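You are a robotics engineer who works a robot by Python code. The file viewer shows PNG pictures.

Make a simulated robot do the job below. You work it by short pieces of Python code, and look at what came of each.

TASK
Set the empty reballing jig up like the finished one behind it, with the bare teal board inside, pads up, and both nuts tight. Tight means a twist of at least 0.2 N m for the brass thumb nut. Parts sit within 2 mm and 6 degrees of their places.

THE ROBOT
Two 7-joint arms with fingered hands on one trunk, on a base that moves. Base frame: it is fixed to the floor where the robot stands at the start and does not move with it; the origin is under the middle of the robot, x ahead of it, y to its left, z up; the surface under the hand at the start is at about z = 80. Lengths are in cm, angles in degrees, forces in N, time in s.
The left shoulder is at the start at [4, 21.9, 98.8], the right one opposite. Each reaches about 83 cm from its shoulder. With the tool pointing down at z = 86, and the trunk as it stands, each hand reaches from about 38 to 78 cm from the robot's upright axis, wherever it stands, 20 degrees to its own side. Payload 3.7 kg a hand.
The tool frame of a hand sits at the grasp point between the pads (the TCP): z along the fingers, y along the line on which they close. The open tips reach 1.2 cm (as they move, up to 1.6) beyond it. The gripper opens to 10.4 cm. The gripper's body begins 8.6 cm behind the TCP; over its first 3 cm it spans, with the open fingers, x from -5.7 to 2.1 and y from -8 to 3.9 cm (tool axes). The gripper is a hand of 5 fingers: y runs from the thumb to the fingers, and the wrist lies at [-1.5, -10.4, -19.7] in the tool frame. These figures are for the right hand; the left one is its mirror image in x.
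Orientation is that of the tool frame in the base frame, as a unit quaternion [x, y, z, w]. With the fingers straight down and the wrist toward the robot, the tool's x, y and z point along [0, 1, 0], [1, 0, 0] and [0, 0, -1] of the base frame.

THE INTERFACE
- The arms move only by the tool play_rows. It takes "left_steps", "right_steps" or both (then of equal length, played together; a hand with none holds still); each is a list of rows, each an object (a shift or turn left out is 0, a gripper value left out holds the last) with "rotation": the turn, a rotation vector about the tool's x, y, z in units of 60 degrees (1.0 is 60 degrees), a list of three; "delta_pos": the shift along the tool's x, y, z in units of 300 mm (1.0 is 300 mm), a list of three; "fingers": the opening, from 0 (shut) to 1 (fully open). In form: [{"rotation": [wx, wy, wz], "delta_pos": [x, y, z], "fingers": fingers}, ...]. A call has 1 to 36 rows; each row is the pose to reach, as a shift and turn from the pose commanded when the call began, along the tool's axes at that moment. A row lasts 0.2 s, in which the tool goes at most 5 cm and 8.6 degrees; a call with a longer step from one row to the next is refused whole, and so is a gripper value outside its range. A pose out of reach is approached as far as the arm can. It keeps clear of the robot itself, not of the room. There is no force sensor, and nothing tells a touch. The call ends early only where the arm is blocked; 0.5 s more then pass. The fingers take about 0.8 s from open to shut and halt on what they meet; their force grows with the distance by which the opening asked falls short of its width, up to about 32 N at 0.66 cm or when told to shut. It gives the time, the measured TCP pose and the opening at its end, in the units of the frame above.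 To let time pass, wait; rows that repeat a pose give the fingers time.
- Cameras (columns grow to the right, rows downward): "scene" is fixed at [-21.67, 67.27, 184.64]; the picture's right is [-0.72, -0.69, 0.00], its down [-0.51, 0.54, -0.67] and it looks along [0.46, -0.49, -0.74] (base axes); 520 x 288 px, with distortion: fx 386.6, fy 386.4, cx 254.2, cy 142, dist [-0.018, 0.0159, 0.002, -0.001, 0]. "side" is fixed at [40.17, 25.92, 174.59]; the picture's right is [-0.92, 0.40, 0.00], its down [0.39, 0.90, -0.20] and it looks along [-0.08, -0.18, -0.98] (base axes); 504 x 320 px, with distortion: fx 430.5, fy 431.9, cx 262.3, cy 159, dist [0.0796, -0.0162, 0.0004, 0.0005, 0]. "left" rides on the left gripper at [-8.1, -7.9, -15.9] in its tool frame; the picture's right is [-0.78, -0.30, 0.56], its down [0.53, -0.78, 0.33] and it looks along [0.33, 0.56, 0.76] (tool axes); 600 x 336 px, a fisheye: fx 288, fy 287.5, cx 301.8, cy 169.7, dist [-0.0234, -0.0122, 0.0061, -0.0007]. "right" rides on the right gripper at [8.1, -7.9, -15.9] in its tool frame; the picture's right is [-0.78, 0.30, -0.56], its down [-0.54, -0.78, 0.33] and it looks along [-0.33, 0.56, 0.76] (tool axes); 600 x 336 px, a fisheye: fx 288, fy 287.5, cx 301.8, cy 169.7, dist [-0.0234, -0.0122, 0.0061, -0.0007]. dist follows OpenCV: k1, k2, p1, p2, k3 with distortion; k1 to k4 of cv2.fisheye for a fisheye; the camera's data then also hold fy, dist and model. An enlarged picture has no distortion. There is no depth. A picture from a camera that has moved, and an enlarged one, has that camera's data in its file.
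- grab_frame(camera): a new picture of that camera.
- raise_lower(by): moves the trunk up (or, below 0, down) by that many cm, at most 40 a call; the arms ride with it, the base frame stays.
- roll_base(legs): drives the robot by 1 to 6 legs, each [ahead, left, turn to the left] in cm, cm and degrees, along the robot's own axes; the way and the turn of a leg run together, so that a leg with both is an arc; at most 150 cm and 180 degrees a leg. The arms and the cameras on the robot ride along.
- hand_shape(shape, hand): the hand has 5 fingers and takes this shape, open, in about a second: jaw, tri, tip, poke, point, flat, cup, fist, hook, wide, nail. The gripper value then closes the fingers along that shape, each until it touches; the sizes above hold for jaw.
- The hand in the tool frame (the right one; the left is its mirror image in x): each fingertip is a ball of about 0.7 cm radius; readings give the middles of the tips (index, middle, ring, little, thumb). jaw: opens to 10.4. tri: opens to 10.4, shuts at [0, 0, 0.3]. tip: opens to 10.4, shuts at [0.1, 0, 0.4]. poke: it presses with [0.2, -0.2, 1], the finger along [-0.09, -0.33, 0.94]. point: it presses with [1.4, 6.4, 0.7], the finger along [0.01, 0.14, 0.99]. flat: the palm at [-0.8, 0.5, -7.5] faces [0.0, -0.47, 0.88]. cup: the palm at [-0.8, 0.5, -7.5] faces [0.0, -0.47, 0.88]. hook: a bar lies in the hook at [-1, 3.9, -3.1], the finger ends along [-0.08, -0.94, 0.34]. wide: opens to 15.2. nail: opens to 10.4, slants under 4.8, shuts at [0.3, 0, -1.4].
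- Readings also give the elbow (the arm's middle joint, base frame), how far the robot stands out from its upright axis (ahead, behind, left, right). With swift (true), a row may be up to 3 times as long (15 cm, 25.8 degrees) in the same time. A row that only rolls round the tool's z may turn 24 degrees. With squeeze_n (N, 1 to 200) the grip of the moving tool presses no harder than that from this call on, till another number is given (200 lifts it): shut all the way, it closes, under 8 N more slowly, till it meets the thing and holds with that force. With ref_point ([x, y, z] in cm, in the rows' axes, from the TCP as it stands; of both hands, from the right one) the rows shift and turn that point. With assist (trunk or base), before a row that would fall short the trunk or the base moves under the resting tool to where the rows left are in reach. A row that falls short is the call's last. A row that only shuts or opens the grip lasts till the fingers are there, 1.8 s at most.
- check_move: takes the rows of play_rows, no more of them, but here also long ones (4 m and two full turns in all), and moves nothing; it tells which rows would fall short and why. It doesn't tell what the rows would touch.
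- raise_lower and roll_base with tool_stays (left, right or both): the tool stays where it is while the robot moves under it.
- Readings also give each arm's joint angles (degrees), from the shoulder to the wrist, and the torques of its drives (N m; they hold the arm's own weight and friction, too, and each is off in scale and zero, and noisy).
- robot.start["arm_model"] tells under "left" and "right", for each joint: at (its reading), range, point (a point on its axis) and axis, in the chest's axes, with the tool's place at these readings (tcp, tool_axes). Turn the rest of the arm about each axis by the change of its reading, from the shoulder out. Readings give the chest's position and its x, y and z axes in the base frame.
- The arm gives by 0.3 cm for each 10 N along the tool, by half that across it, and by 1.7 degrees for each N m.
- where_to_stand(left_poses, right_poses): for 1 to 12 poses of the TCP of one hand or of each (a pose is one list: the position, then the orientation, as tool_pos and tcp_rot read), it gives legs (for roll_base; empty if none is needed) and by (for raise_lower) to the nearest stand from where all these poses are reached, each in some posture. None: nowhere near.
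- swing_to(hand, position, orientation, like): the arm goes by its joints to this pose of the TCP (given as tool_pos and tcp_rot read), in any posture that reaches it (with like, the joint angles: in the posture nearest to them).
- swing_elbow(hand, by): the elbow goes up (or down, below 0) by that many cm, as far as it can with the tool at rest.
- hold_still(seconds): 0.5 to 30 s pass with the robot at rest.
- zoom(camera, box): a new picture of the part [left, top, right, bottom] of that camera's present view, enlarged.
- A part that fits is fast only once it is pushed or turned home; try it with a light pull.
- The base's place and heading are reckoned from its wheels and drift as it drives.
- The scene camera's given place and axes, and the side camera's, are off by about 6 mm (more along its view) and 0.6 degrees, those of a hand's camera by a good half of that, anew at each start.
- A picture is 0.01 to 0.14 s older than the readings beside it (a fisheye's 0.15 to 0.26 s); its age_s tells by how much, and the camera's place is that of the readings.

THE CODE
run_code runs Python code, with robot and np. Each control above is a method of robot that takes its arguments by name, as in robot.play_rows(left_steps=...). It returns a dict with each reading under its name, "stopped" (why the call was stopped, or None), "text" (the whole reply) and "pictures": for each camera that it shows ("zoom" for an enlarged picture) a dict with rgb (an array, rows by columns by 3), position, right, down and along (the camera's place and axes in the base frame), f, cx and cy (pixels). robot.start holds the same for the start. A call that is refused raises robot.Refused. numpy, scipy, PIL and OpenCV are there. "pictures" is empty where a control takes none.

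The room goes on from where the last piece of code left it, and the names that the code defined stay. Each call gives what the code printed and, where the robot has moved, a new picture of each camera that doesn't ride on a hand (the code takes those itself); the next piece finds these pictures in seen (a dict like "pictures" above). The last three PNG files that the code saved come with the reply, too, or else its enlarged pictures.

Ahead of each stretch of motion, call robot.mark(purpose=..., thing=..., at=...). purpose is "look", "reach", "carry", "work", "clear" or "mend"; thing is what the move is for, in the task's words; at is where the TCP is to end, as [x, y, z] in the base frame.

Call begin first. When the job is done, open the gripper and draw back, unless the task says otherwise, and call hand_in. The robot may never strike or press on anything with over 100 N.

Request:
begin()

```text
The code runs in /workdir/runs/start0.
time: 0.0
left_tool_pos: [42.84, 39.49, 113.43]
left_tcp_rot: [0.707, 0.707, -0.001, -0.001]
left_width: 10.36
left_shape: jaw
left_fingertips: [[-0.65, 5.85, 0.24], [1.1, 5.93, 0.43], [2.74, 5.96, 0.02], [4.27, 5.67, -1.92], [0.02, -5.9, 0.23]]
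left_joint angles: [118.1, 59.0, -56.1, 82.8, 81.4, -115.3, 20.4]
left_joint torques: [9.61, -4.32, 4.27, 0.06, -0.24, 0.79, -0.02]
left_elbow: [19.25, 48.37, 108.17]
right_tool_pos: [55.4, 3.8, 105.55]
right_tcp_rot: [0.707, 0.707, -0.001, -0.001]
right_width: 10.35
right_shape: jaw
right_fingertips: [[0.63, 5.84, 0.36], [-1.16, 5.9, 0.39], [-2.8, 5.88, 0.0], [-4.3, 5.71, -1.89], [0.02, -5.8, 0.21]]
right_joint angles: [115.2, 2.8, -75.8, 62.7, -106.8, 96.3, -122.5]
right_joint torques: [14.98, 2.05, 5.65, -1.8, -0.86, -0.6, -0.09]
right_elbow: [32.73, -21.38, 113.1]
trunk travel left (down, up): [-22.5, 24.6]
robot x, y, heading: [0.05, -0.07, 0.0]
stands out: [63.0, 42.8, 55.5, 28.6]
chest position: [0.17, 0.14, 98.67]
chest axes: [[1.0, 0.0, -0.0015], [0.0, 1.0, -0.002], [0.0015, 0.002, 1.0]]
at 0 s; pictures: scene, side
```

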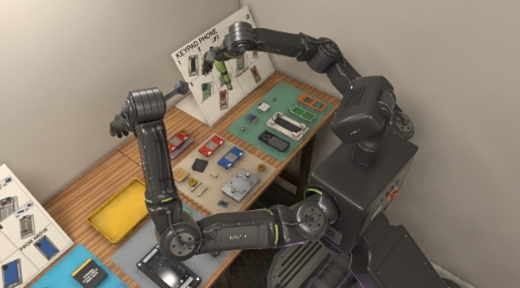

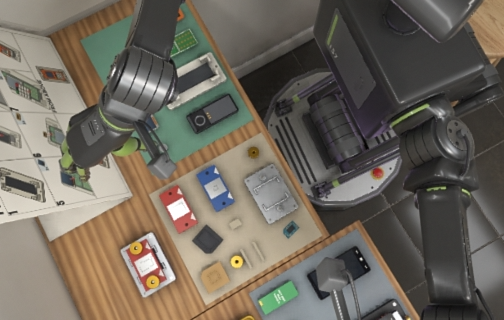

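```python
import os, json
from PIL import Image
print(robot.start.keys())
print(robot.start['arm_model'])
def sv(p,name):
    Image.fromarray(p['rgb']).save(name)
r=robot.zoom(camera='side',box=[110,120,330,310])
print(r['text'])
p=r['pictures']['zoom']; print({k:v for k,v in p.items() if k!='rgb'}, p['rgb'].shape)
sv(p,'a.png')
r=robot.zoom(camera='scene',box=[155,115,285,225])
p=r['pictures']['zoom']; print({k:v for k,v in p.items() if k!='rgb'}, p['rgb'].shape)
sv(p,'b.png')
r=robot.grab_frame(camera='right')
p=r['pictures']['right']; print({k:v for k,v in p.items() if k!='rgb'}, p['rgb'].shape)
sv(p,'c.png')
```

```text
dict_keys(['stopped', 'text', 'time', 'left_tool_pos', 'left_tcp_rot', 'left_width', 'left_shape', 'left_fingertips', 'left_joint angles', 'left_joint torques', 'left_elbow', 'right_tool_pos', 'right_tcp_rot', 'right_width', 'right_shape', 'right_fingertips', 'right_joint angles', 'right_joint torques', 'right_elbow', 'trunk travel left (down, up)', 'robot x, y, heading', 'stands out', 'chest position', 'chest axes', 'pictures', 'arm_model'])
{'left': {'at': [118.12, 58.96, -56.13, 82.75, 81.37, -115.28, 20.43], 'range': [[-66.0, 170.0], [-23.0, 147.0], [-147.0, 147.0], [2.0, 144.0], [-164.0, 164.0], [-115.0, 115.0], [-172.0, 172.0]], 'point': [[3.85, 14.86, 0.09], [3.85, 21.72, 0.11], [8.18, 29.86, 2.44], [18.99, 48.02, 9.55], [23.72, 46.84, 17.8], [32.04, 40.51, 34.74], [35.36, 40.52, 30.35]], 'axis': [[0.0, -1.0, -0.002], [-0.4726, -0.0018, 0.8813], [-0.4544, -0.8563, -0.2454], [0.8132, -0.2863, -0.5066], [-0.418, 0.3183, -0.8509], [-0.2783, -0.9364, -0.2136], [-0.6034, -0.0026, 0.7974]], 'slides': [False, False, False, False, False, False, False], 'tcp': [42.53, 39.07, 15.03], 'tool_axes': [[0.0, 1.0, 0.0032], [1.0, 0.0, 0.002], [0.002, 0.0032, -1.0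]]}, 'right': {'at': [115.15, 2.77, -75.76, 62.67, -106.82, 96.32, -122.52], 'range': [[-66.0, 170.0], [-23.0, 147.0], [-147.0, 147.0], [2.0, 144.0], [-164.0, 164.0], [-115.0, 115.0], [-172.0, 172.0]], 'point': [[3.85, -15.26, 0.03], [3.85, -22.11, 0.02], [12.45, -22.58, 4.07], [32.39, -21.74, 14.01], [37.42, -14.87, 18.41], [44.57, 1.8, 26.63], [47.88, 1.81, 22.24]], 'axis': [[0.0, -1.0, -0.002], [0.4263, 0.0018, -0.9046], [0.9035, -0.0492, 0.4257], [-0.424, -0.2475, 0.8712], [0.3592, 0.8371, 0.4126], [-0.6731, 0.5387, -0.5067], [0.603, 0.003, -0.7978]], 'slides': [False, False, False, False, False, False, False], 'tcp': [55.04, 3.37, 6.92], 'tool_axes': [[-0.0007, 1.0, 0.0032], [1.0, 0.0007, 0.0014], [0.0014, 0.0032, -1.0]]}}
1.70 times; it has an f, cx and cy of its own
{'position': array([ 40.17,  25.92, 174.59]), 'right': array([-0.9155,  0.4022,  0.    ]), 'down': array([ 0.394 ,  0.8969, -0.201 ]), 'along': array([-0.0808, -0.184 , -0.9796]), 'f': 731.2, 'cx': 322.7, 'cy': 65.9, 'age_s': 0.029} (319, 504, 3)
{'position': array([-21.67,  67.27, 184.64]), 'right': array([-0.7234, -0.6904,  0.    ]), 'down': array([-0.5121,  0.5365, -0.6708]), 'along': array([ 0.4632, -0.4853, -0.7416]), 'f': 1013.8, 'cx': 349.6, 'cy': 71.0, 'age_s': 0.024} (289, 520, 3)
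{'position': array([ 47.67,  12.06, 121.16]), 'right': array([ 0.298 , -0.7763,  0.5555]), 'down': array([-0.7766, -0.5355, -0.3319]), 'along': array([ 0.5551, -0.3324, -0.7624]), 'f': 288.0, 'cx': 301.8, 'cy': 169.7, 'fy': 287.5, 'dist': array([-0.0234, -0.0122,  0.0061, -0.0007]), 'model': 'fisheye', 'age_s': 0.233} (336, 600, 3)
at 0 s; pictures: a.png, b.png, c.png
```

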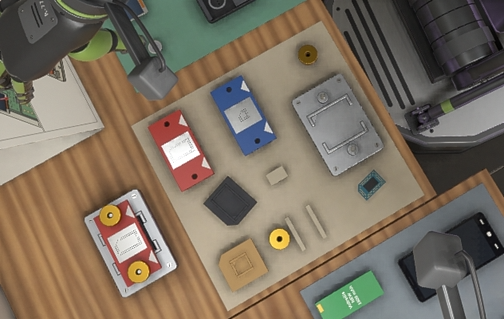

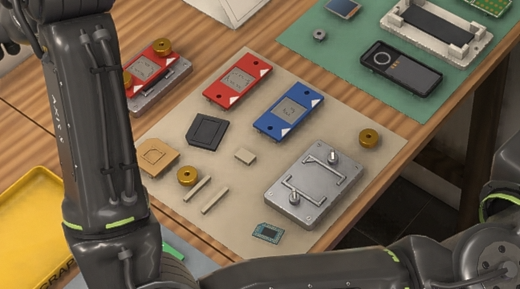

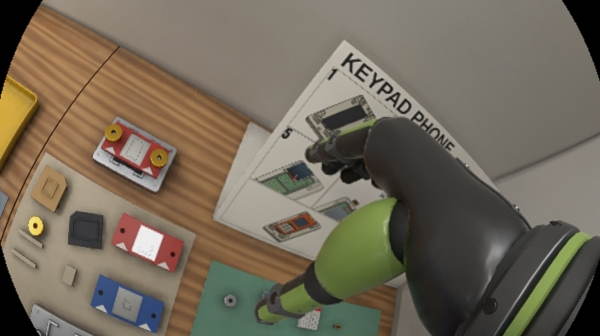

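```python
def Z(cam,box,name=None,up=1):
    r=robot.zoom(camera=cam,box=box)
    p=r['pictures']['zoom']
    if name:
        im=Image.fromarray(p['rgb'])
        if up!=1: im=im.resize((int(im.width*up),int(im.height*up)),Image.LANCZOS)
        im.save(name)
    return p
z1=Z('side',[106,226,196,300],'a.png',2)
z2=Z('right',[75,105,195,205],'b.png',2)
z3=Z('scene',[160,118,225,165],'c.png',2)
```

```text
at 0 s; pictures: a.png, b.png, c.png
```

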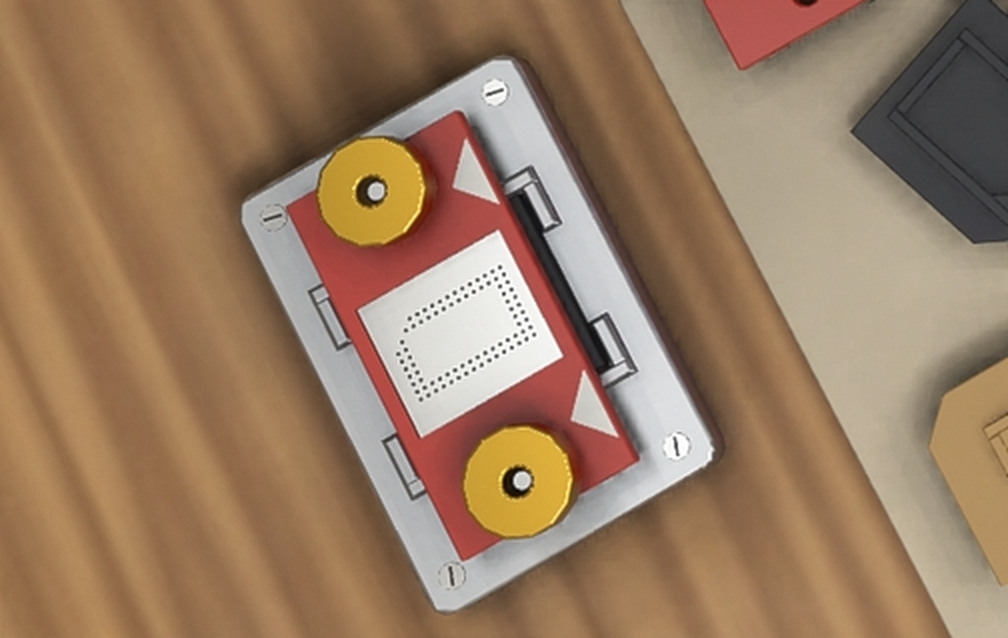

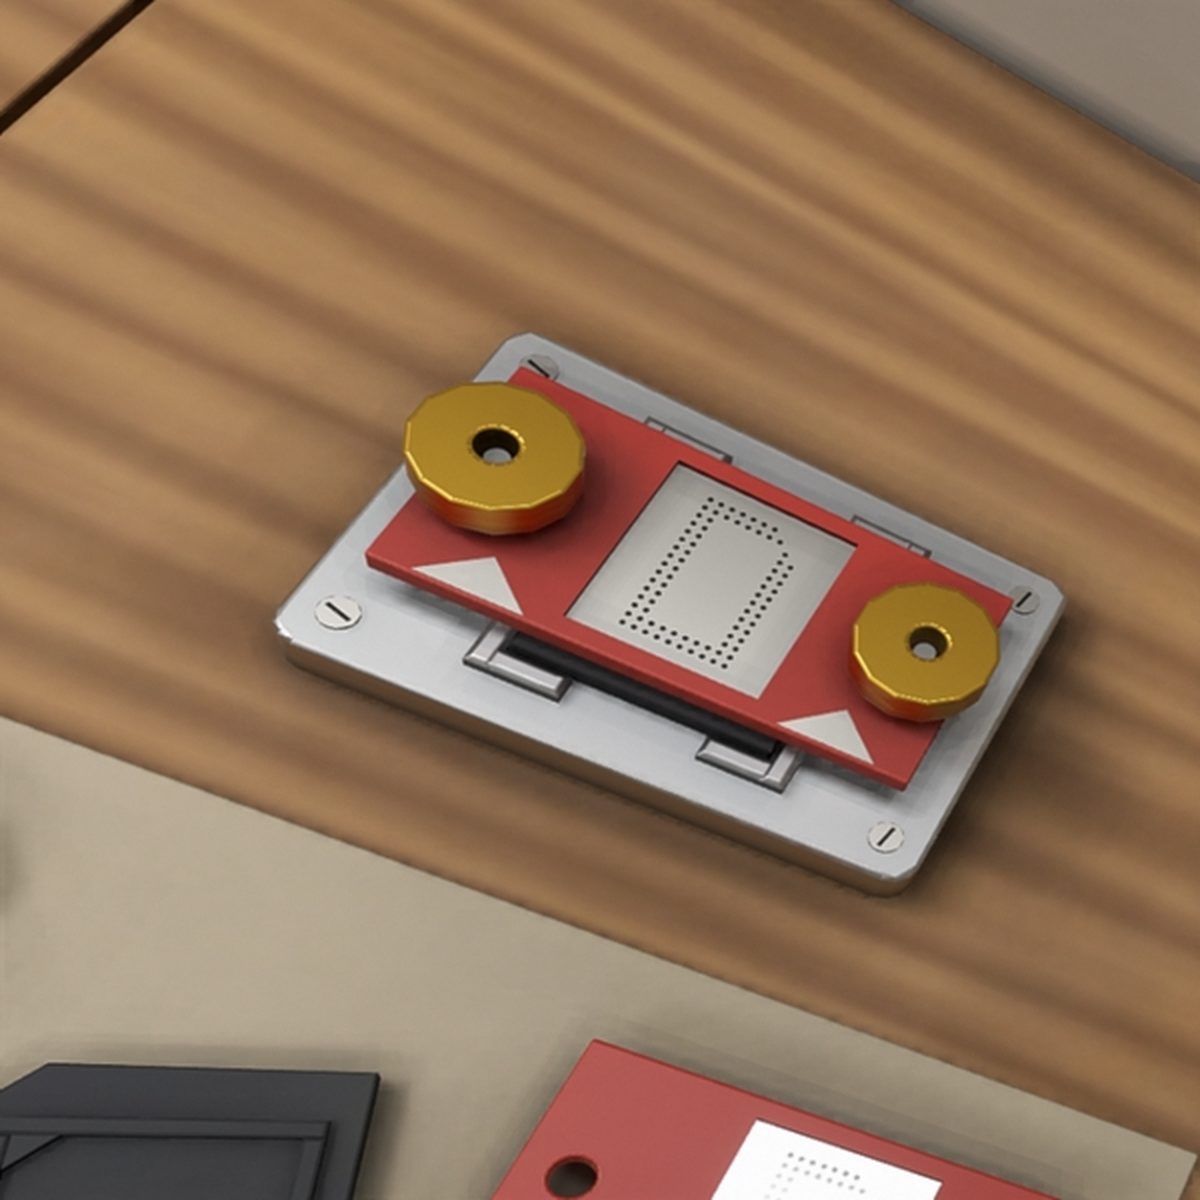

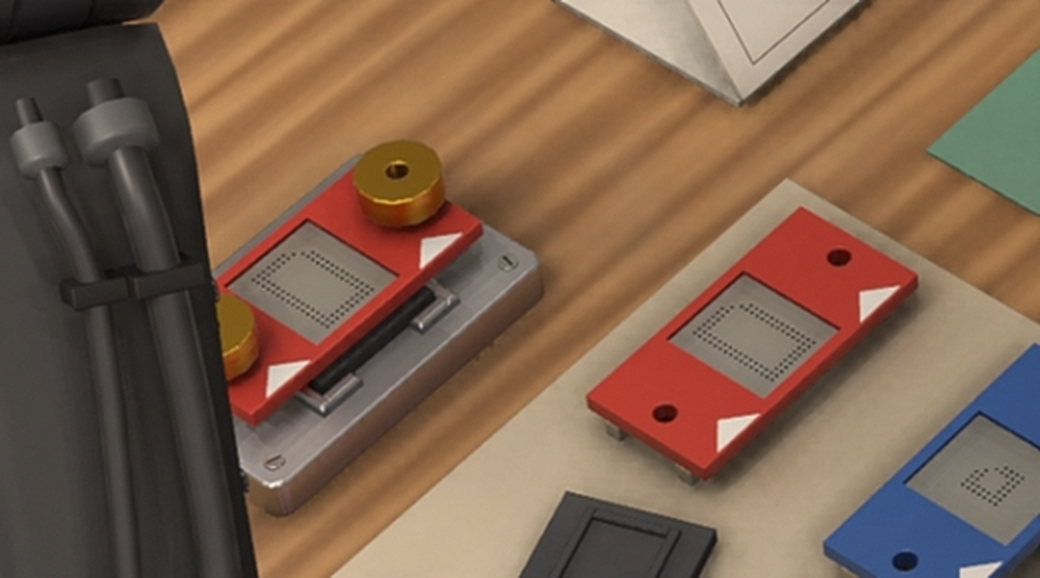

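```python
z4=Z('side',[232,158,316,246],'a.png',2.5)
z5=Z('side',[185,215,265,300],'b.png',2.5)
z6=Z('scene',[200,150,275,212],'c.png',2.5)
```

```text
at 0 s; pictures: a.png, b.png, c.png
```

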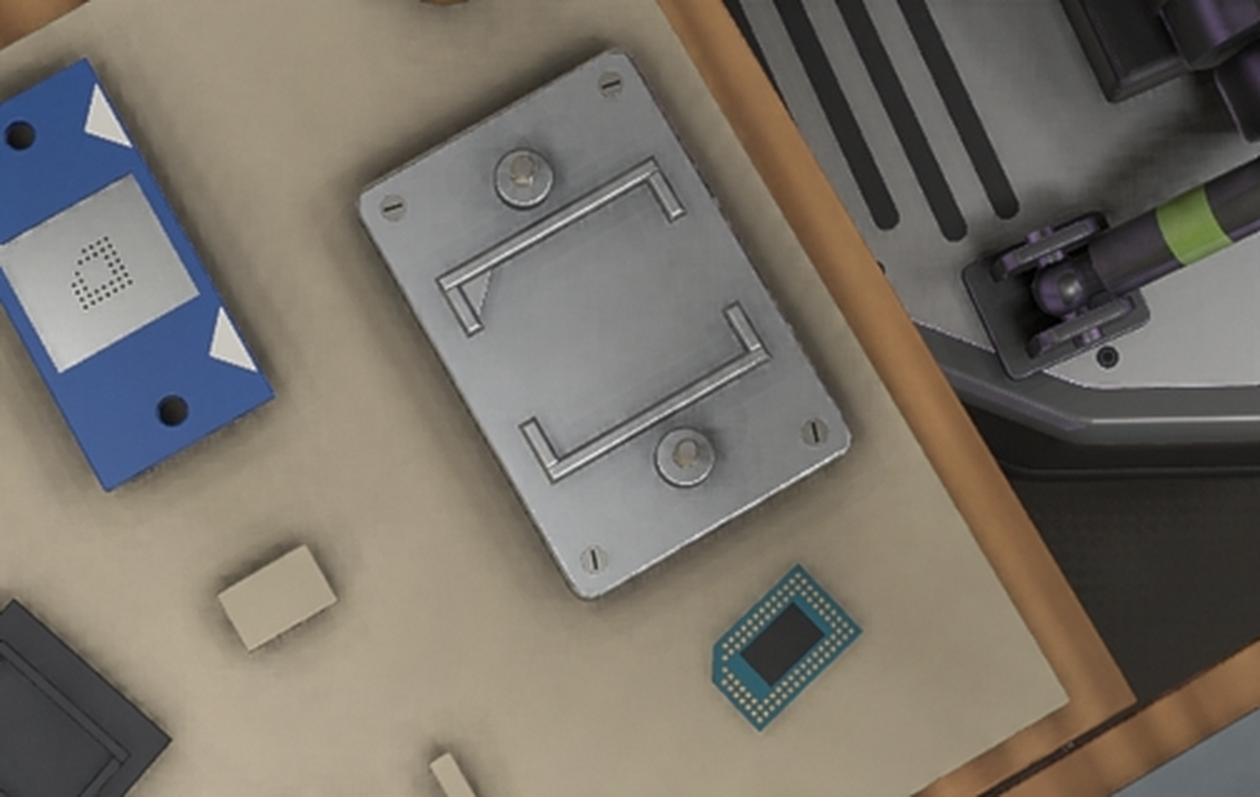

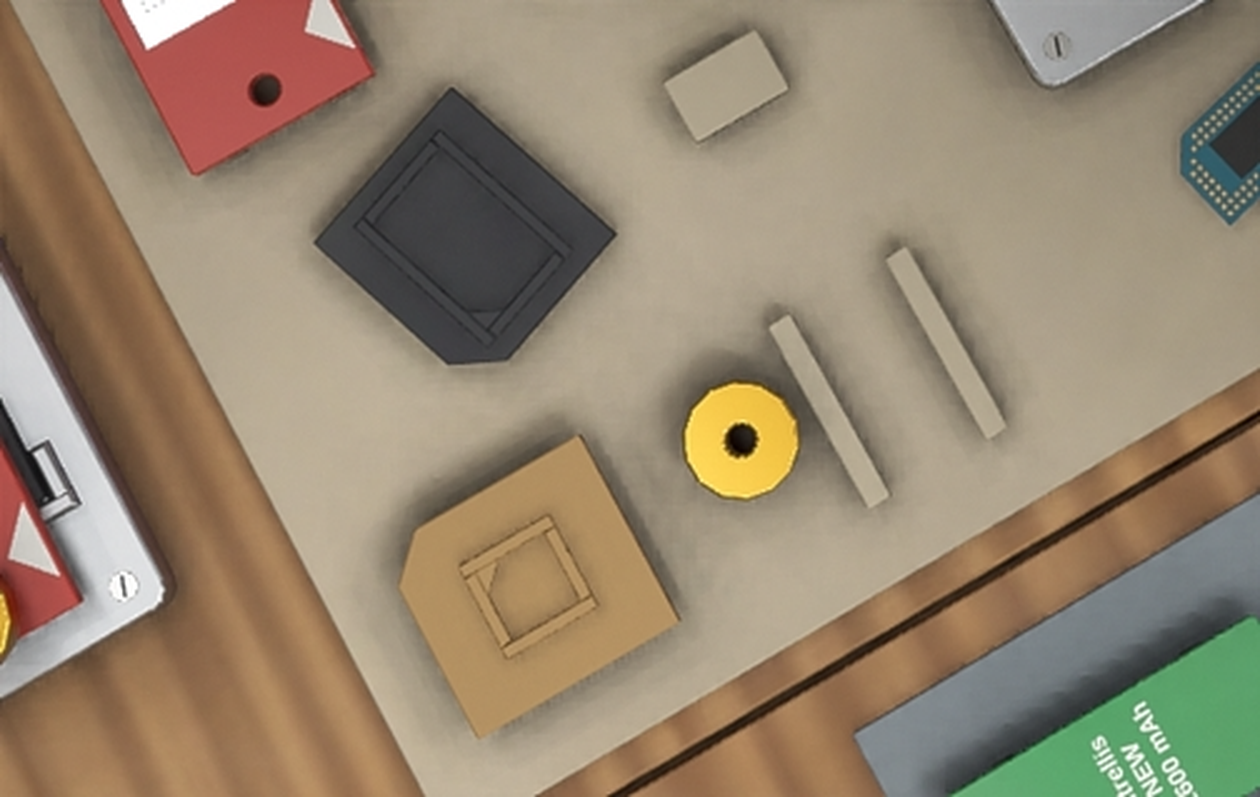

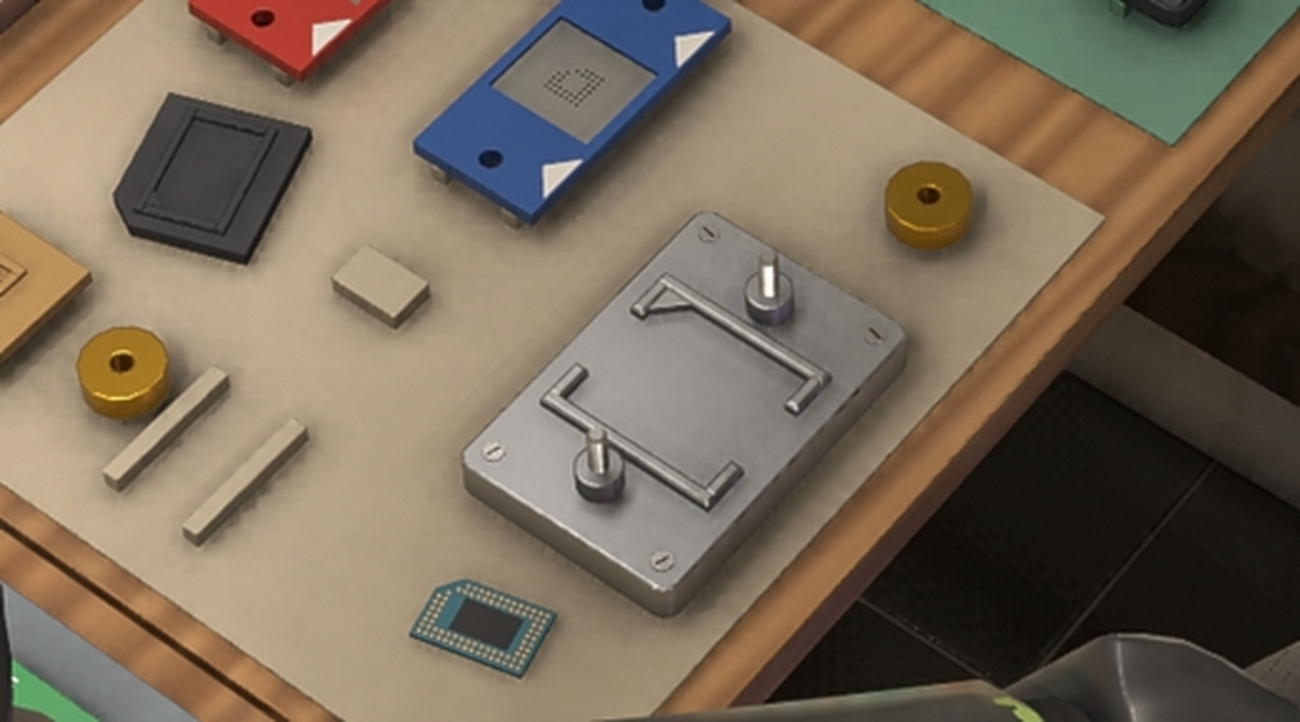

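```python
z7=Z('right',[10,160,120,290],'a.png',1.6)
r=robot.grab_frame(camera='left'); sv(r['pictures']['left'],'b.png')
z8=Z('scene',[165,140,235,200],'c.png',2.5)
```

```text
at 0 s; pictures: a.png, b.png, c.png
```

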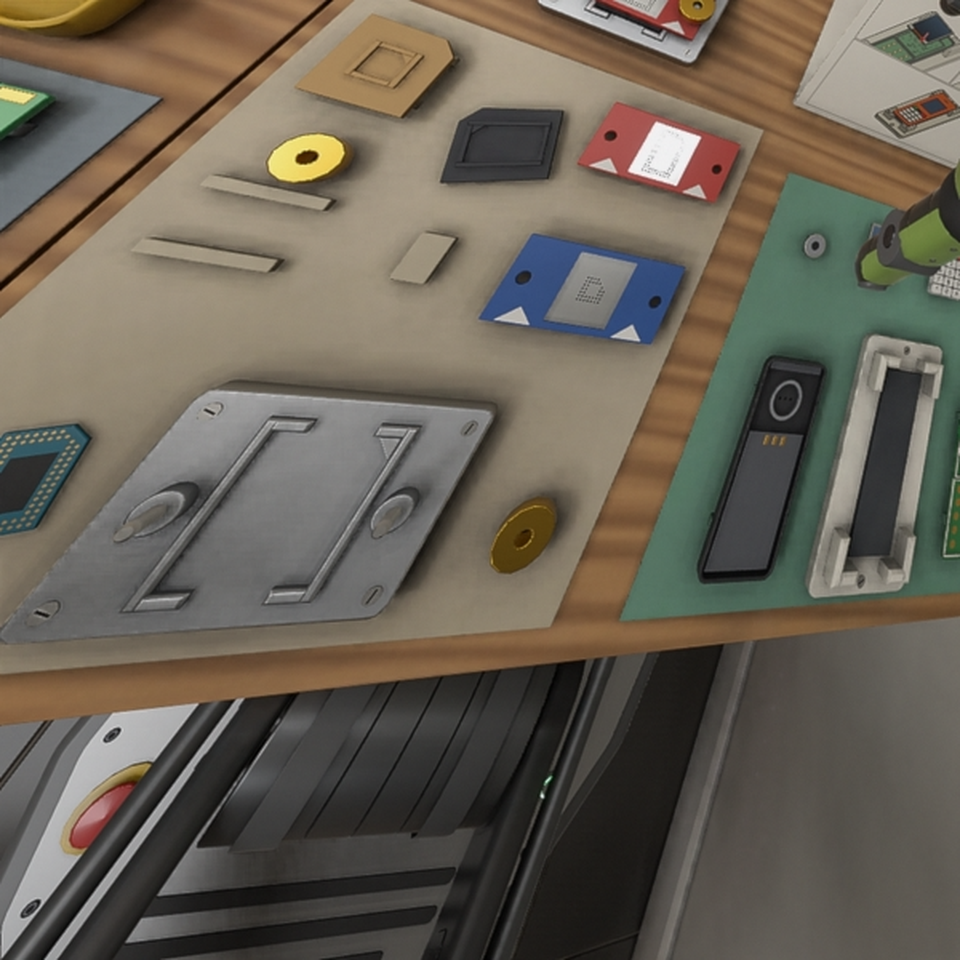

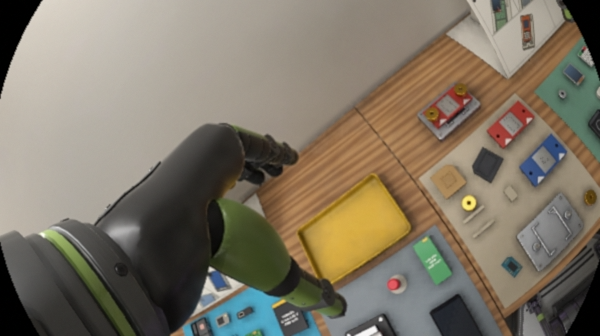

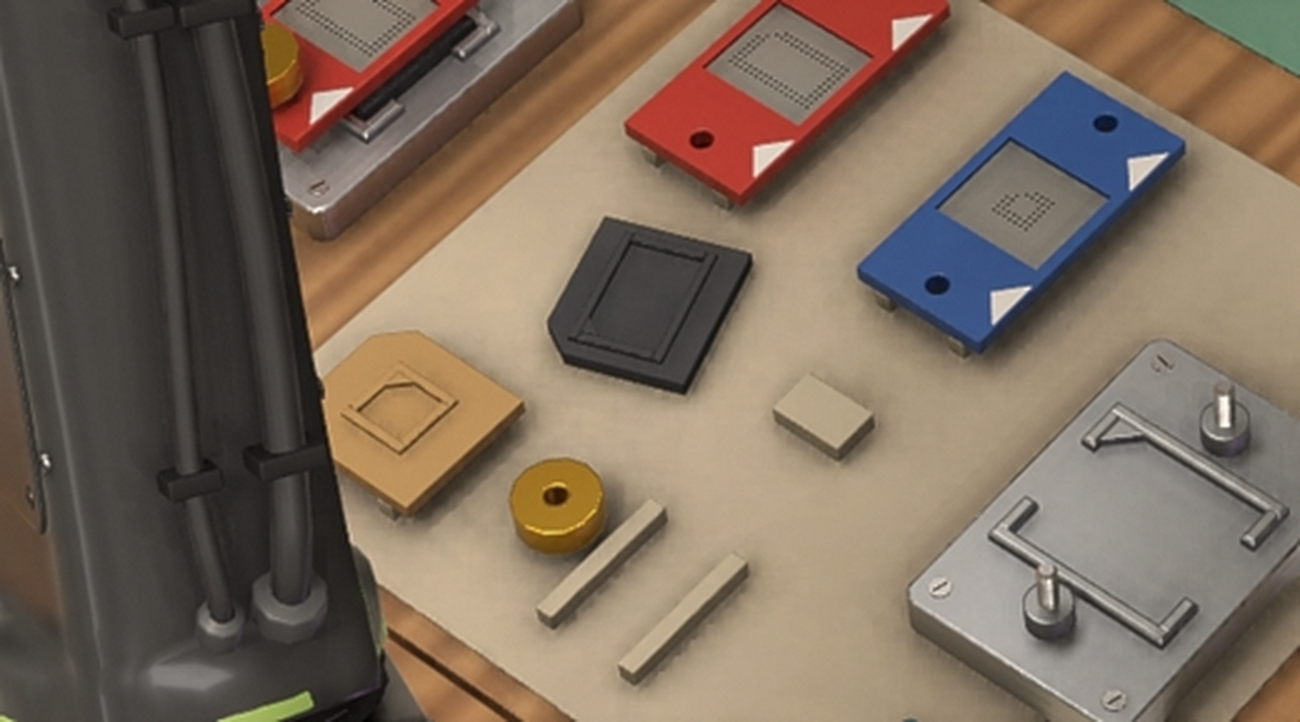

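```python
import cv2, pickle
from scipy.spatial.transform import Rotation as Rot
from scipy.optimize import least_squares
np.set_printoptions(precision=3,suppress=True,linewidth=160)
def camR(p): return np.array([p['right'],p['down'],p['along']],float)
def proj(p,X):
    X=np.atleast_2d(np.array(X,float))
    c=(X-np.array(p['position']))@camR(p).T
    if p.get('model')=='fisheye':
        r=np.hypot(c[:,0],c[:,1]); th=np.arctan2(r,c[:,2]); k=p['dist']
        td=th*(1+k[0]*th**2+k[1]*th**4+k[2]*th**6+k[3]*th**8)
        return np.stack([p['f']*td*c[:,0]/r+p['cx'],p['fy']*td*c[:,1]/r+p['cy']],1)
    x=c[:,0]/c[:,2]; y=c[:,1]/c[:,2]
    if 'dist' in p:
        k1,k2,p1,p2,k3=p['dist']; r2=x*x+y*y; s=1+k1*r2+k2*r2**2+k3*r2**3
        x,y=x*s+2*p1*x*y+p2*(r2+2*x*x), y*s+p1*(r2+2*y*y)+2*p2*x*y
    return np.stack([p['f']*x+p['cx'],p.get('fy',p['f'])*y+p['cy']],1)
def ray(p,uv):
    d=np.array([(uv[0]-p['cx'])/p['f'],(uv[1]-p['cy'])/p['f'],1.0])@camR(p)
    return d/np.linalg.norm(d)
def onz(p,uv,z):
    d=ray(p,uv); o=np.array(p['position']); return o+d*(z-o[2])/d[2]
FULL={c:robot.grab_frame(camera=c)['pictures'][c] for c in ['scene','side','left','right']}
for c in FULL: print(c,{k:v for k,v in FULL[c].items() if k!='rgb'})
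def ZW(cam,X,half,name=None,up=1,full=None):
    f=full or robot.grab_frame(camera=cam)['pictures'][cam]
    X=np.array(X,float)
    pts=proj(f,[X+half*np.array(d) for d in [(1,0,0),(-1,0,0),(0,1,0),(0,-1,0),(.7,.7,0),(.7,-.7,0),(-.7,.7,0),(-.7,-.7,0)]])
    H,W=f['rgb'].shape[:2]
    b=[max(0,pts[:,0].min()),max(0,pts[:,1].min()),min(W,pts[:,0].max()),min(H,pts[:,1].max())]
    p=Z(cam,[int(round(v)) for v in b],name,up); p['cam']=cam
    return p
print(onz(z4,(605/2.5,320/2.5),81.5), onz(z5,(465/2.5,230/2.5),80.5), onz(z1,(240,170),82))
A={}
A['L_base']=ZW('left',[33.5,16,81.5],8,'a.png',1.7)
A['R_base']=ZW('right',[33.5,16,81.5],8,'b.png',1.7)
A['L_fin']=ZW('left',[61,18,82],7,'c.png',1.7)
for k,p in A.items(): print(k,{k:v for k,v in p.items() if k!='rgb'})
```

```text
scene {'position': array([-21.67,  67.27, 184.64]), 'right': array([-0.723, -0.69 ,  0.   ]), 'down': array([-0.512,  0.536, -0.671]), 'along': array([ 0.463, -0.485, -0.742]), 'f': 386.6, 'cx': 254.2, 'cy': 142.0, 'fy': 386.4, 'dist': array([-0.018,  0.016,  0.002, -0.001,  0.   ]), 'model': 'radial', 'age_s': 0.024}
side {'position': array([ 40.17,  25.92, 174.59]), 'right': array([-0.915,  0.402,  0.   ]), 'down': array([ 0.394,  0.897, -0.201]), 'along': array([-0.081, -0.184, -0.98 ]), 'f': 430.5, 'cx': 262.3, 'cy': 159.0, 'fy': 431.9, 'dist': array([ 0.08 , -0.016,  0.   ,  0.001,  0.   ]), 'model': 'radial', 'age_s': 0.029}
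left {'position': array([ 35.02,  31.36, 129.28]), 'right': array([-0.297, -0.776, -0.556]), 'down': array([-0.777,  0.535, -0.332]), 'along': array([ 0.555,  0.334, -0.762]), 'f': 288.0, 'cx': 301.8, 'cy': 169.7, 'fy': 287.5, 'dist': array([-0.023, -0.012,  0.006, -0.001]), 'model': 'fisheye', 'age_s': 0.163}
right {'position': array([ 47.67,  12.06, 121.16]), 'right': array([ 0.298, -0.776,  0.555]), 'down': array([-0.777, -0.535, -0.332]), 'along': array([ 0.555, -0.332, -0.762]), 'f': 288.0, 'cx': 301.8, 'cy': 169.7, 'fy': 287.5, 'dist': array([-0.023, -0.012,  0.006, -0.001]), 'model': 'fisheye', 'age_s': 0.233}
[33.758 16.142 81.5  ] [50.163 19.56  80.5  ] [63.151 19.56  82.   ]
L_base {'position': array([ 35.02,  31.36, 129.28]), 'right': array([-0.297, -0.776, -0.556]), 'down': array([-0.777,  0.535, -0.332]), 'along': array([ 0.555,  0.334, -0.762]), 'f': 610.0, 'cx': -559.0, 'cy': 74.2, 'age_s': 0.163, 'cam': 'left'}
R_base {'position': array([ 47.67,  12.06, 121.16]), 'right': array([ 0.298, -0.776,  0.555]), 'down': array([-0.777, -0.535, -0.332]), 'along': array([ 0.555, -0.332, -0.762]), 'f': 368.9, 'cx': 790.9, 'cy': -191.3, 'age_s': 0.233, 'cam': 'right'}
L_fin {'position': array([ 35.02,  31.36, 129.28]), 'right': array([-0.297, -0.776, -0.556]), 'down': array([-0.777,  0.535, -0.332]), 'along': array([ 0.555,  0.334, -0.762]), 'f': 1554.4, 'cx': -722.7, 'cy': 704.2, 'age_s': 0.163, 'cam': 'left'}
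at 0 s; pictures: a.png, b.png, c.png
```

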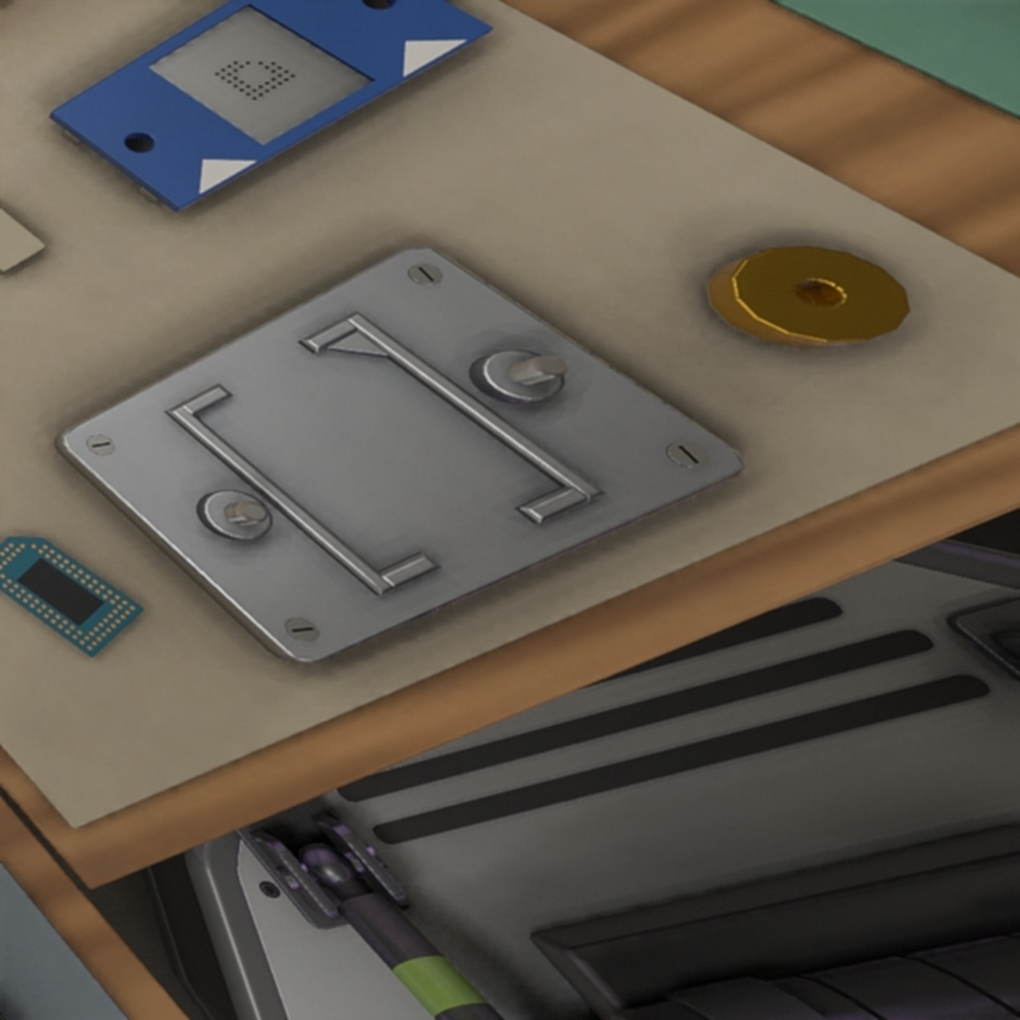

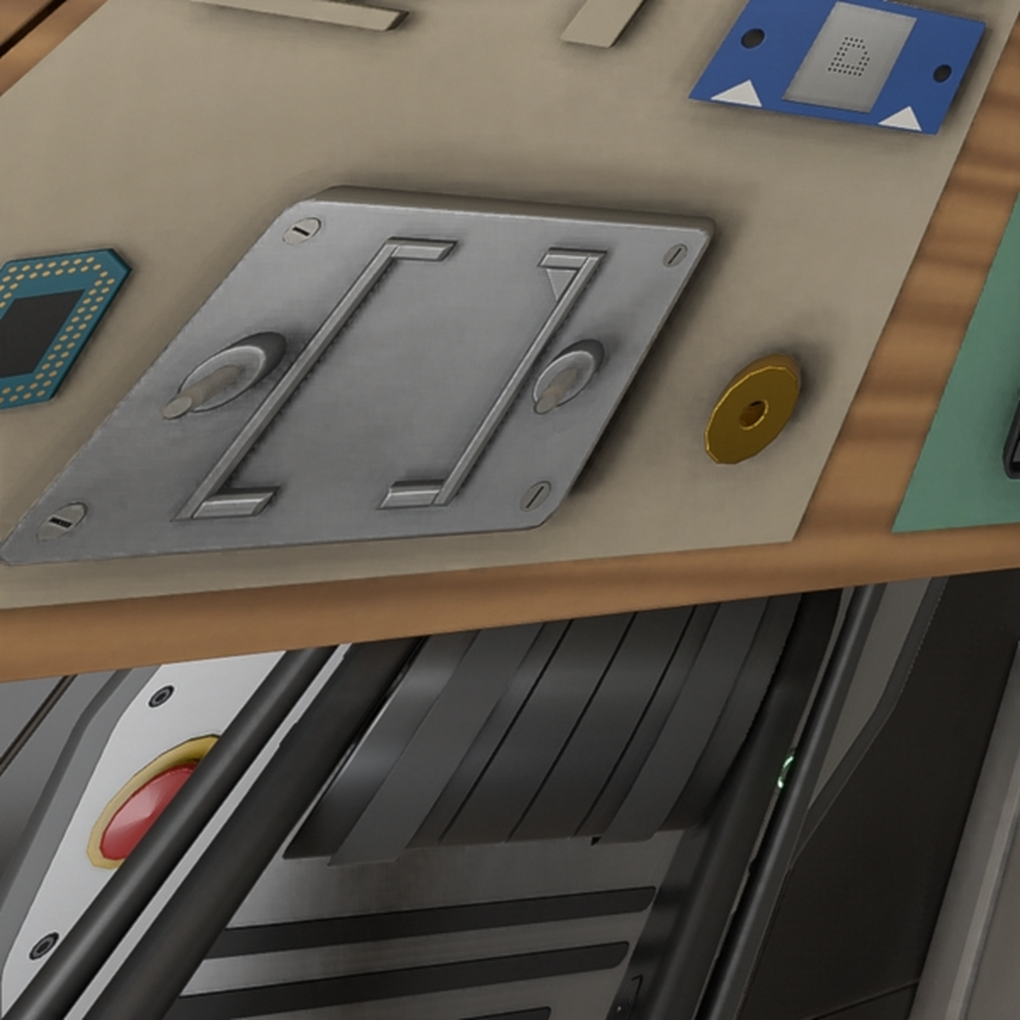

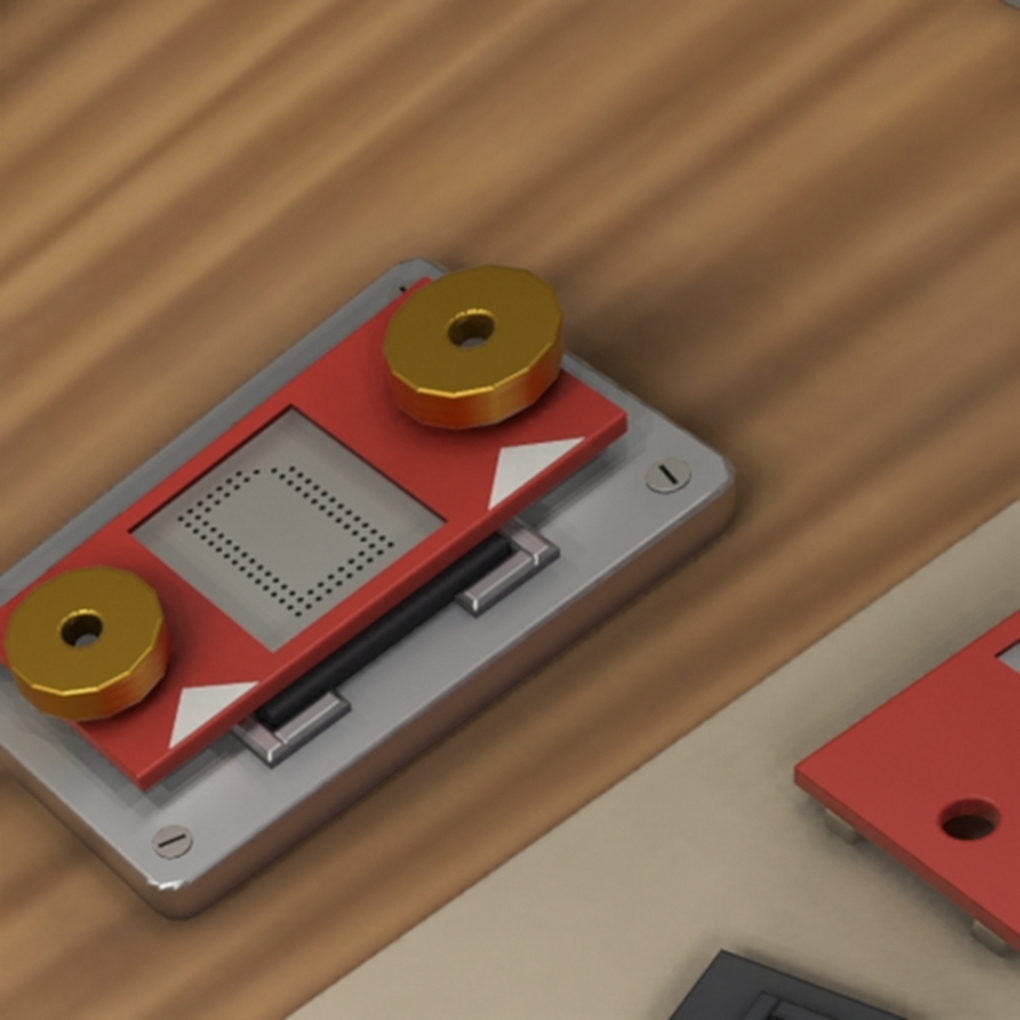

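```python
OBS=[]  # (camkey, picture, name, uv)
def add(key,p,up,d,sig=1.0):
    for n,uv in d.items():
        OBS.append((key,p,n,(np.array(uv,float)+0.5)/up-0.5,sig))
add('side',z1,2,dict(fFR=(273,216),fNR=(495,92),fNL=(676,446),fFL=(452,576),fnR=(372,190),fnL=(518,481)))
add('right',z2,2,dict(fNL=(338,612),fNR=(885,837),fFR=(1023,599),fFL=(539,367),fnL=(495,444),fnR=(926,643),rhL=(573,1176),rFL=(596,1040),kFR=(379,1074)))
add('left',A['L_fin'],1.7,dict(fNR=(668,475),fNL=(172,842),fnR=(471,328),fnL=(82,627),rhL=(970,819),rFL=(795,769),kFR=(723,951)))
add('scene',z3,2,dict(fNR=(507,262),fNL=(275,462),fnR=(398,170),rhR=(839,257),rhL=(665,413),rFL=(587,398),rFR=(803,207),rNR=(918,275),rNL=(708,467),kFR=(567,491)))
add('side',z4,2.5,dict(FR=(392,207),NR=(610,84),NL=(815,431),FL=(594,559),bhR=(20,135),bhL=(173,410)))
add('side',z5,2.5,dict(rhL=(265,90),rFL=(195,175),rNL=(374,73),kFR=(315,242),nB=(741,440)))
add('scene',z6,2.5,dict(FR=(709,233),NR=(875,333),NL=(662,560),FL=(493,451),bhL=(490,158),nA=(928,194),nB=(122,361)))
add('scene',z8,2.5,dict(bhR=(1105,123),bhL=(937,285)))
add('left',A['L_base'],1.7,dict(FR=(425,273),NR=(686,455),NL=(302,629),FL=(100,444),bhL=(139,143),nA=(820,291)))
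add('right',A['R_base'],1.7,dict(FL=(301,230),FR=(675,255),NR=(537,495),NL=(62,521),bhL=(752,38),bhR=(942,73),nA=(753,412)))
CORR={k:np.zeros(6) for k in ['side','scene','left','right']}
def cor(p,key,c=None):
    c=CORR[key] if c is None else c
    R=camR(p); q=dict(p)
    q['position']=np.array(p['position'])+c[:3]@R
    R2=Rot.from_rotvec(np.radians(c[3:])).as_matrix()@R
    q['right'],q['down'],q['along']=R2
    return q
def tri(lst):
    M=np.zeros((3,3)); b=np.zeros(3)
    for p,uv in lst:
        d=ray(p,uv); P=np.eye(3)-np.outer(d,d); M+=P; b+=P@np.array(p['position'])
    return np.linalg.solve(M,b)
def BA(verbose=True):
    names=sorted({o[2] for o in OBS}); names=[n for n in names if sum(o[2]==n for o in OBS)>1]
    keys=list(CORR)
    X0=np.array([tri([(cor(o[1],o[0]),o[3]) for o in OBS if o[2]==n]) for n in names])
    def res(v,det=False):
        C={k:v[6*i:6*i+6] for i,k in enumerate(keys)}; X=dict(zip(names,v[6*len(keys):].reshape(-1,3)))
        r=[];D=[]
        for k,p,n,uv,s in OBS:
            if n in X:
                e=proj(cor(p,k,C[k]),X[n])[0]-uv; r+=list(e/s); D.append((k,n,e))
        for k in keys:
            s=np.array([.4,.4,.7,.4,.4,.4]) if k in('side','scene') else np.array([.22,.22,.22,.22,.22,.22])
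            r+=list(C[k]/s)
        zs=[X[n][2] for n in ['FR','NR','NL','FL','fFR','fNR','fNL','fFL']]
        r+=list((np.array(zs[:4])-np.mean(zs[:4]))/0.01)+list((np.array(zs[4:])-np.mean(zs[4:]))/0.01)+[(np.mean(zs[:4])-np.mean(zs[4:]))/0.1]
        return (np.array(r),C,X,D) if det else np.array(r)
    s=least_squares(res,np.r_[np.concatenate([CORR[k] for k in keys]),X0.ravel()],loss='soft_l1')
    r,C,X,D=res(s.x,True)
    CORR.update(C)
    if verbose:
        for k in C: print(k,C[k])
        for n in X: print(n,X[n],[(k[:2],np.round(e,1).tolist()) for k,m,e in D if m==n])
    return X
PT=BA()
```

```text
side [ 0.257  0.025  0.344  0.012 -0.339  0.25 ]
scene [ 0.021  0.041  0.091  0.042  0.015 -0.186]
left [-0.122 -0.12  -0.454 -0.063  0.027  0.078]
right [-0.117  0.01   0.321  0.014 -0.166 -0.025]
FL [35.515 21.543 81.775] [('si', [0.3, 0.3]), ('sc', [0.3, 0.0]), ('le', [-0.0, 0.6]), ('ri', [0.4, -0.2])]
FR [36.575 12.002 81.775] [('si', [0.1, 0.0]), ('sc', [-0.1, -0.1]), ('le', [0.0, 0.5]), ('ri', [0.3, -0.2])]
NL [29.561 20.864 81.775] [('si', [-0.2, 0.1]), ('sc', [0.3, 0.1]), ('le', [0.1, 0.3]), ('ri', [-0.0, -0.3])]
NR [30.631 11.346 81.774] [('si', [-0.1, 0.1]), ('sc', [-0.3, 0.2]), ('le', [0.4, -0.7]), ('ri', [-0.6, -0.1])]
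bhL [43.214 14.386 81.669] [('si', [0.0, 0.3]), ('sc', [0.2, 0.2]), ('sc', [-0.1, -0.1]), ('le', [0.1, -0.1]), ('ri', [0.0, 0.0])]
bhR [44.05   6.842 81.671] [('si', [-0.1, 0.0]), ('sc', [-0.1, 0.1]), ('ri', [0.0, 0.2])]
fFL [64.86  24.785 81.63 ] [('si', [-0.2, 0.3]), ('ri', [-0.0, 0.4])]
fFR [65.886 15.26  81.63 ] [('si', [0.0, 0.6]), ('ri', [0.2, 0.4])]
fNL [58.885 24.119 81.628] [('si', [0.8, -0.2]), ('ri', [-0.2, -0.1]), ('le', [-0.1, -0.2]), ('sc', [-0.1, -1.1])]
fNR [59.936 14.614 81.629] [('si', [0.2, 0.0]), ('ri', [0.0, -0.2]), ('le', [-0.1, -0.0]), ('sc', [0.4, -0.2])]
fnL [61.935 23.438 84.531] [('si', [0.0, -0.2]), ('ri', [0.0, -0.2]), ('le', [-0.0, 0.1])]
fnR [62.747 15.94  84.513] [('si', [0.1, 0.2]), ('ri', [0.1, -0.5]), ('le', [0.3, 0.1]), ('sc', [0.0, 0.1])]
kFR [52.475 18.84  80.891] [('ri', [-0.3, -0.1]), ('le', [-0.0, -0.2]), ('sc', [0.3, 0.5]), ('si', [-0.4, -0.2])]
nA [32.959  6.589 81.786] [('sc', [0.0, -0.3]), ('le', [-0.4, 0.2]), ('ri', [0.6, 0.8])]
nB [45.351 26.63  81.797] [('si', [-0.0, 0.0]), ('sc', [0.1, -0.0])]
rFL [54.315 16.439 81.474] [('ri', [-0.3, 0.1]), ('le', [0.0, -0.0]), ('sc', [-0.1, 0.2]), ('si', [-0.6, -0.3])]
rNL [49.74  15.938 81.709] [('sc', [-1.2, 0.1]), ('si', [0.1, -1.1])]
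rhL [52.151 15.339 81.625] [('ri', [-0.1, 0.3]), ('le', [-0.3, -0.1]), ('sc', [0.1, 0.1]), ('si', [-0.1, -0.4])]
at 0 s; pictures: none, as the robot has not moved
```

```python
from PIL import ImageDraw
def Rz(a):
    a=np.radians(a); return np.array([[np.cos(a),-np.sin(a),0],[np.sin(a),np.cos(a),0],[0,0,1]])
def ortho(p,c,yaw,half,S=900,grid=1.0,gain=1.0,marks=None):
    # up in picture = local +x, left = local +y
    if np.isscalar(half): half=(half,half)
    sc=S/(2*max(half)); H=int(round(2*half[0]*sc)); W=int(round(2*half[1]*sc))
    jj,ii=np.meshgrid(np.arange(W),np.arange(H))
    L=np.stack([(H/2-ii-.5)/sc,(W/2-jj-.5)/sc,0*ii],-1).reshape(-1,3)
    uv=proj(p,L@Rz(yaw).T+np.array(c,float)).reshape(H,W,2).astype(np.float32)
    im=cv2.remap(p['rgb'],uv[...,0],uv[...,1],cv2.INTER_CUBIC)
    im=np.clip(im.astype(float)*gain,0,255).astype(np.uint8)
    im=Image.fromarray(im); d=ImageDraw.Draw(im)
    if grid:
        for a in np.arange(-20,20.01,grid):
            for b in np.arange(-20,20.01,grid):
                x=W/2-b*sc-.5; y=H/2-a*sc-.5
                if 0<=x<W and 0<=y<H:
                    k=6 if (abs(a)<1e-6 and abs(b)<1e-6) else 2
                    d.line([x-k,y,x+k,y],fill=(0,255,0)); d.line([x,y-k,x,y+k],fill=(0,255,0))
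    if marks:
        for poly in marks:
            q=[(W/2-b*sc-.5,H/2-a*sc-.5) for a,b in poly]; d.line(q+q[:1],fill=(255,0,255))
    return im
def hcat(ims,name):
    W=sum(i.width for i in ims); H=max(i.height for i in ims)
    o=Image.new('RGB',(W,H)); x=0
    for i in ims: o.paste(i,(x,0)); x+=i.width
    o.save(name)
JC=np.mean([PT[n] for n in ['FL','FR','NL','NR']],0)
v=PT['FL']+PT['NL']-PT['FR']-PT['NR']; JY=np.degrees(np.arctan2(-v[0],v[1])); print(JC,JY,np.linalg.norm(v)/2,np.linalg.norm(PT['FL']-PT['NL']))
A['S_base']=ZW('side',JC,5.5)
ortho(cor(A['S_base'],'side'),JC,JY,(4.5,6),1200).save('a.png')
A['S_k']=ZW('side',[50.2,19.6,80.7],4); A['C_k']=ZW('scene',[50.2,19.6,80.7],4); A['R_k']=ZW('right',[50.2,19.6,80.7],4);A['L_k']=ZW('left',[50.2,19.6,80.7],4)
hcat([ortho(cor(A[k],c),[50.2,19.6,80.85],0,4,700,gain=2) for k,c in [('S_k','side'),('R_k','right')]],'b.png')
A['S_b']=ZW('side',[30.5,25.5,80.7],3); A['L_b']=ZW('left',[30.5,25.5,80.7],3);A['C_b']=ZW('scene',[30.5,25.5,80.7],3)
hcat([ortho(cor(A[k],c),[30.5,25.5,80.6],0,3,700,gain=1.3) for k,c in [('S_b','side'),('L_b','left')]],'c.png')
```

```text
[33.07  16.439 81.775] 6.377758345019191 9.589042687578532 5.992407461332392
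at 0 s; pictures: a.png, b.png, c.png
```

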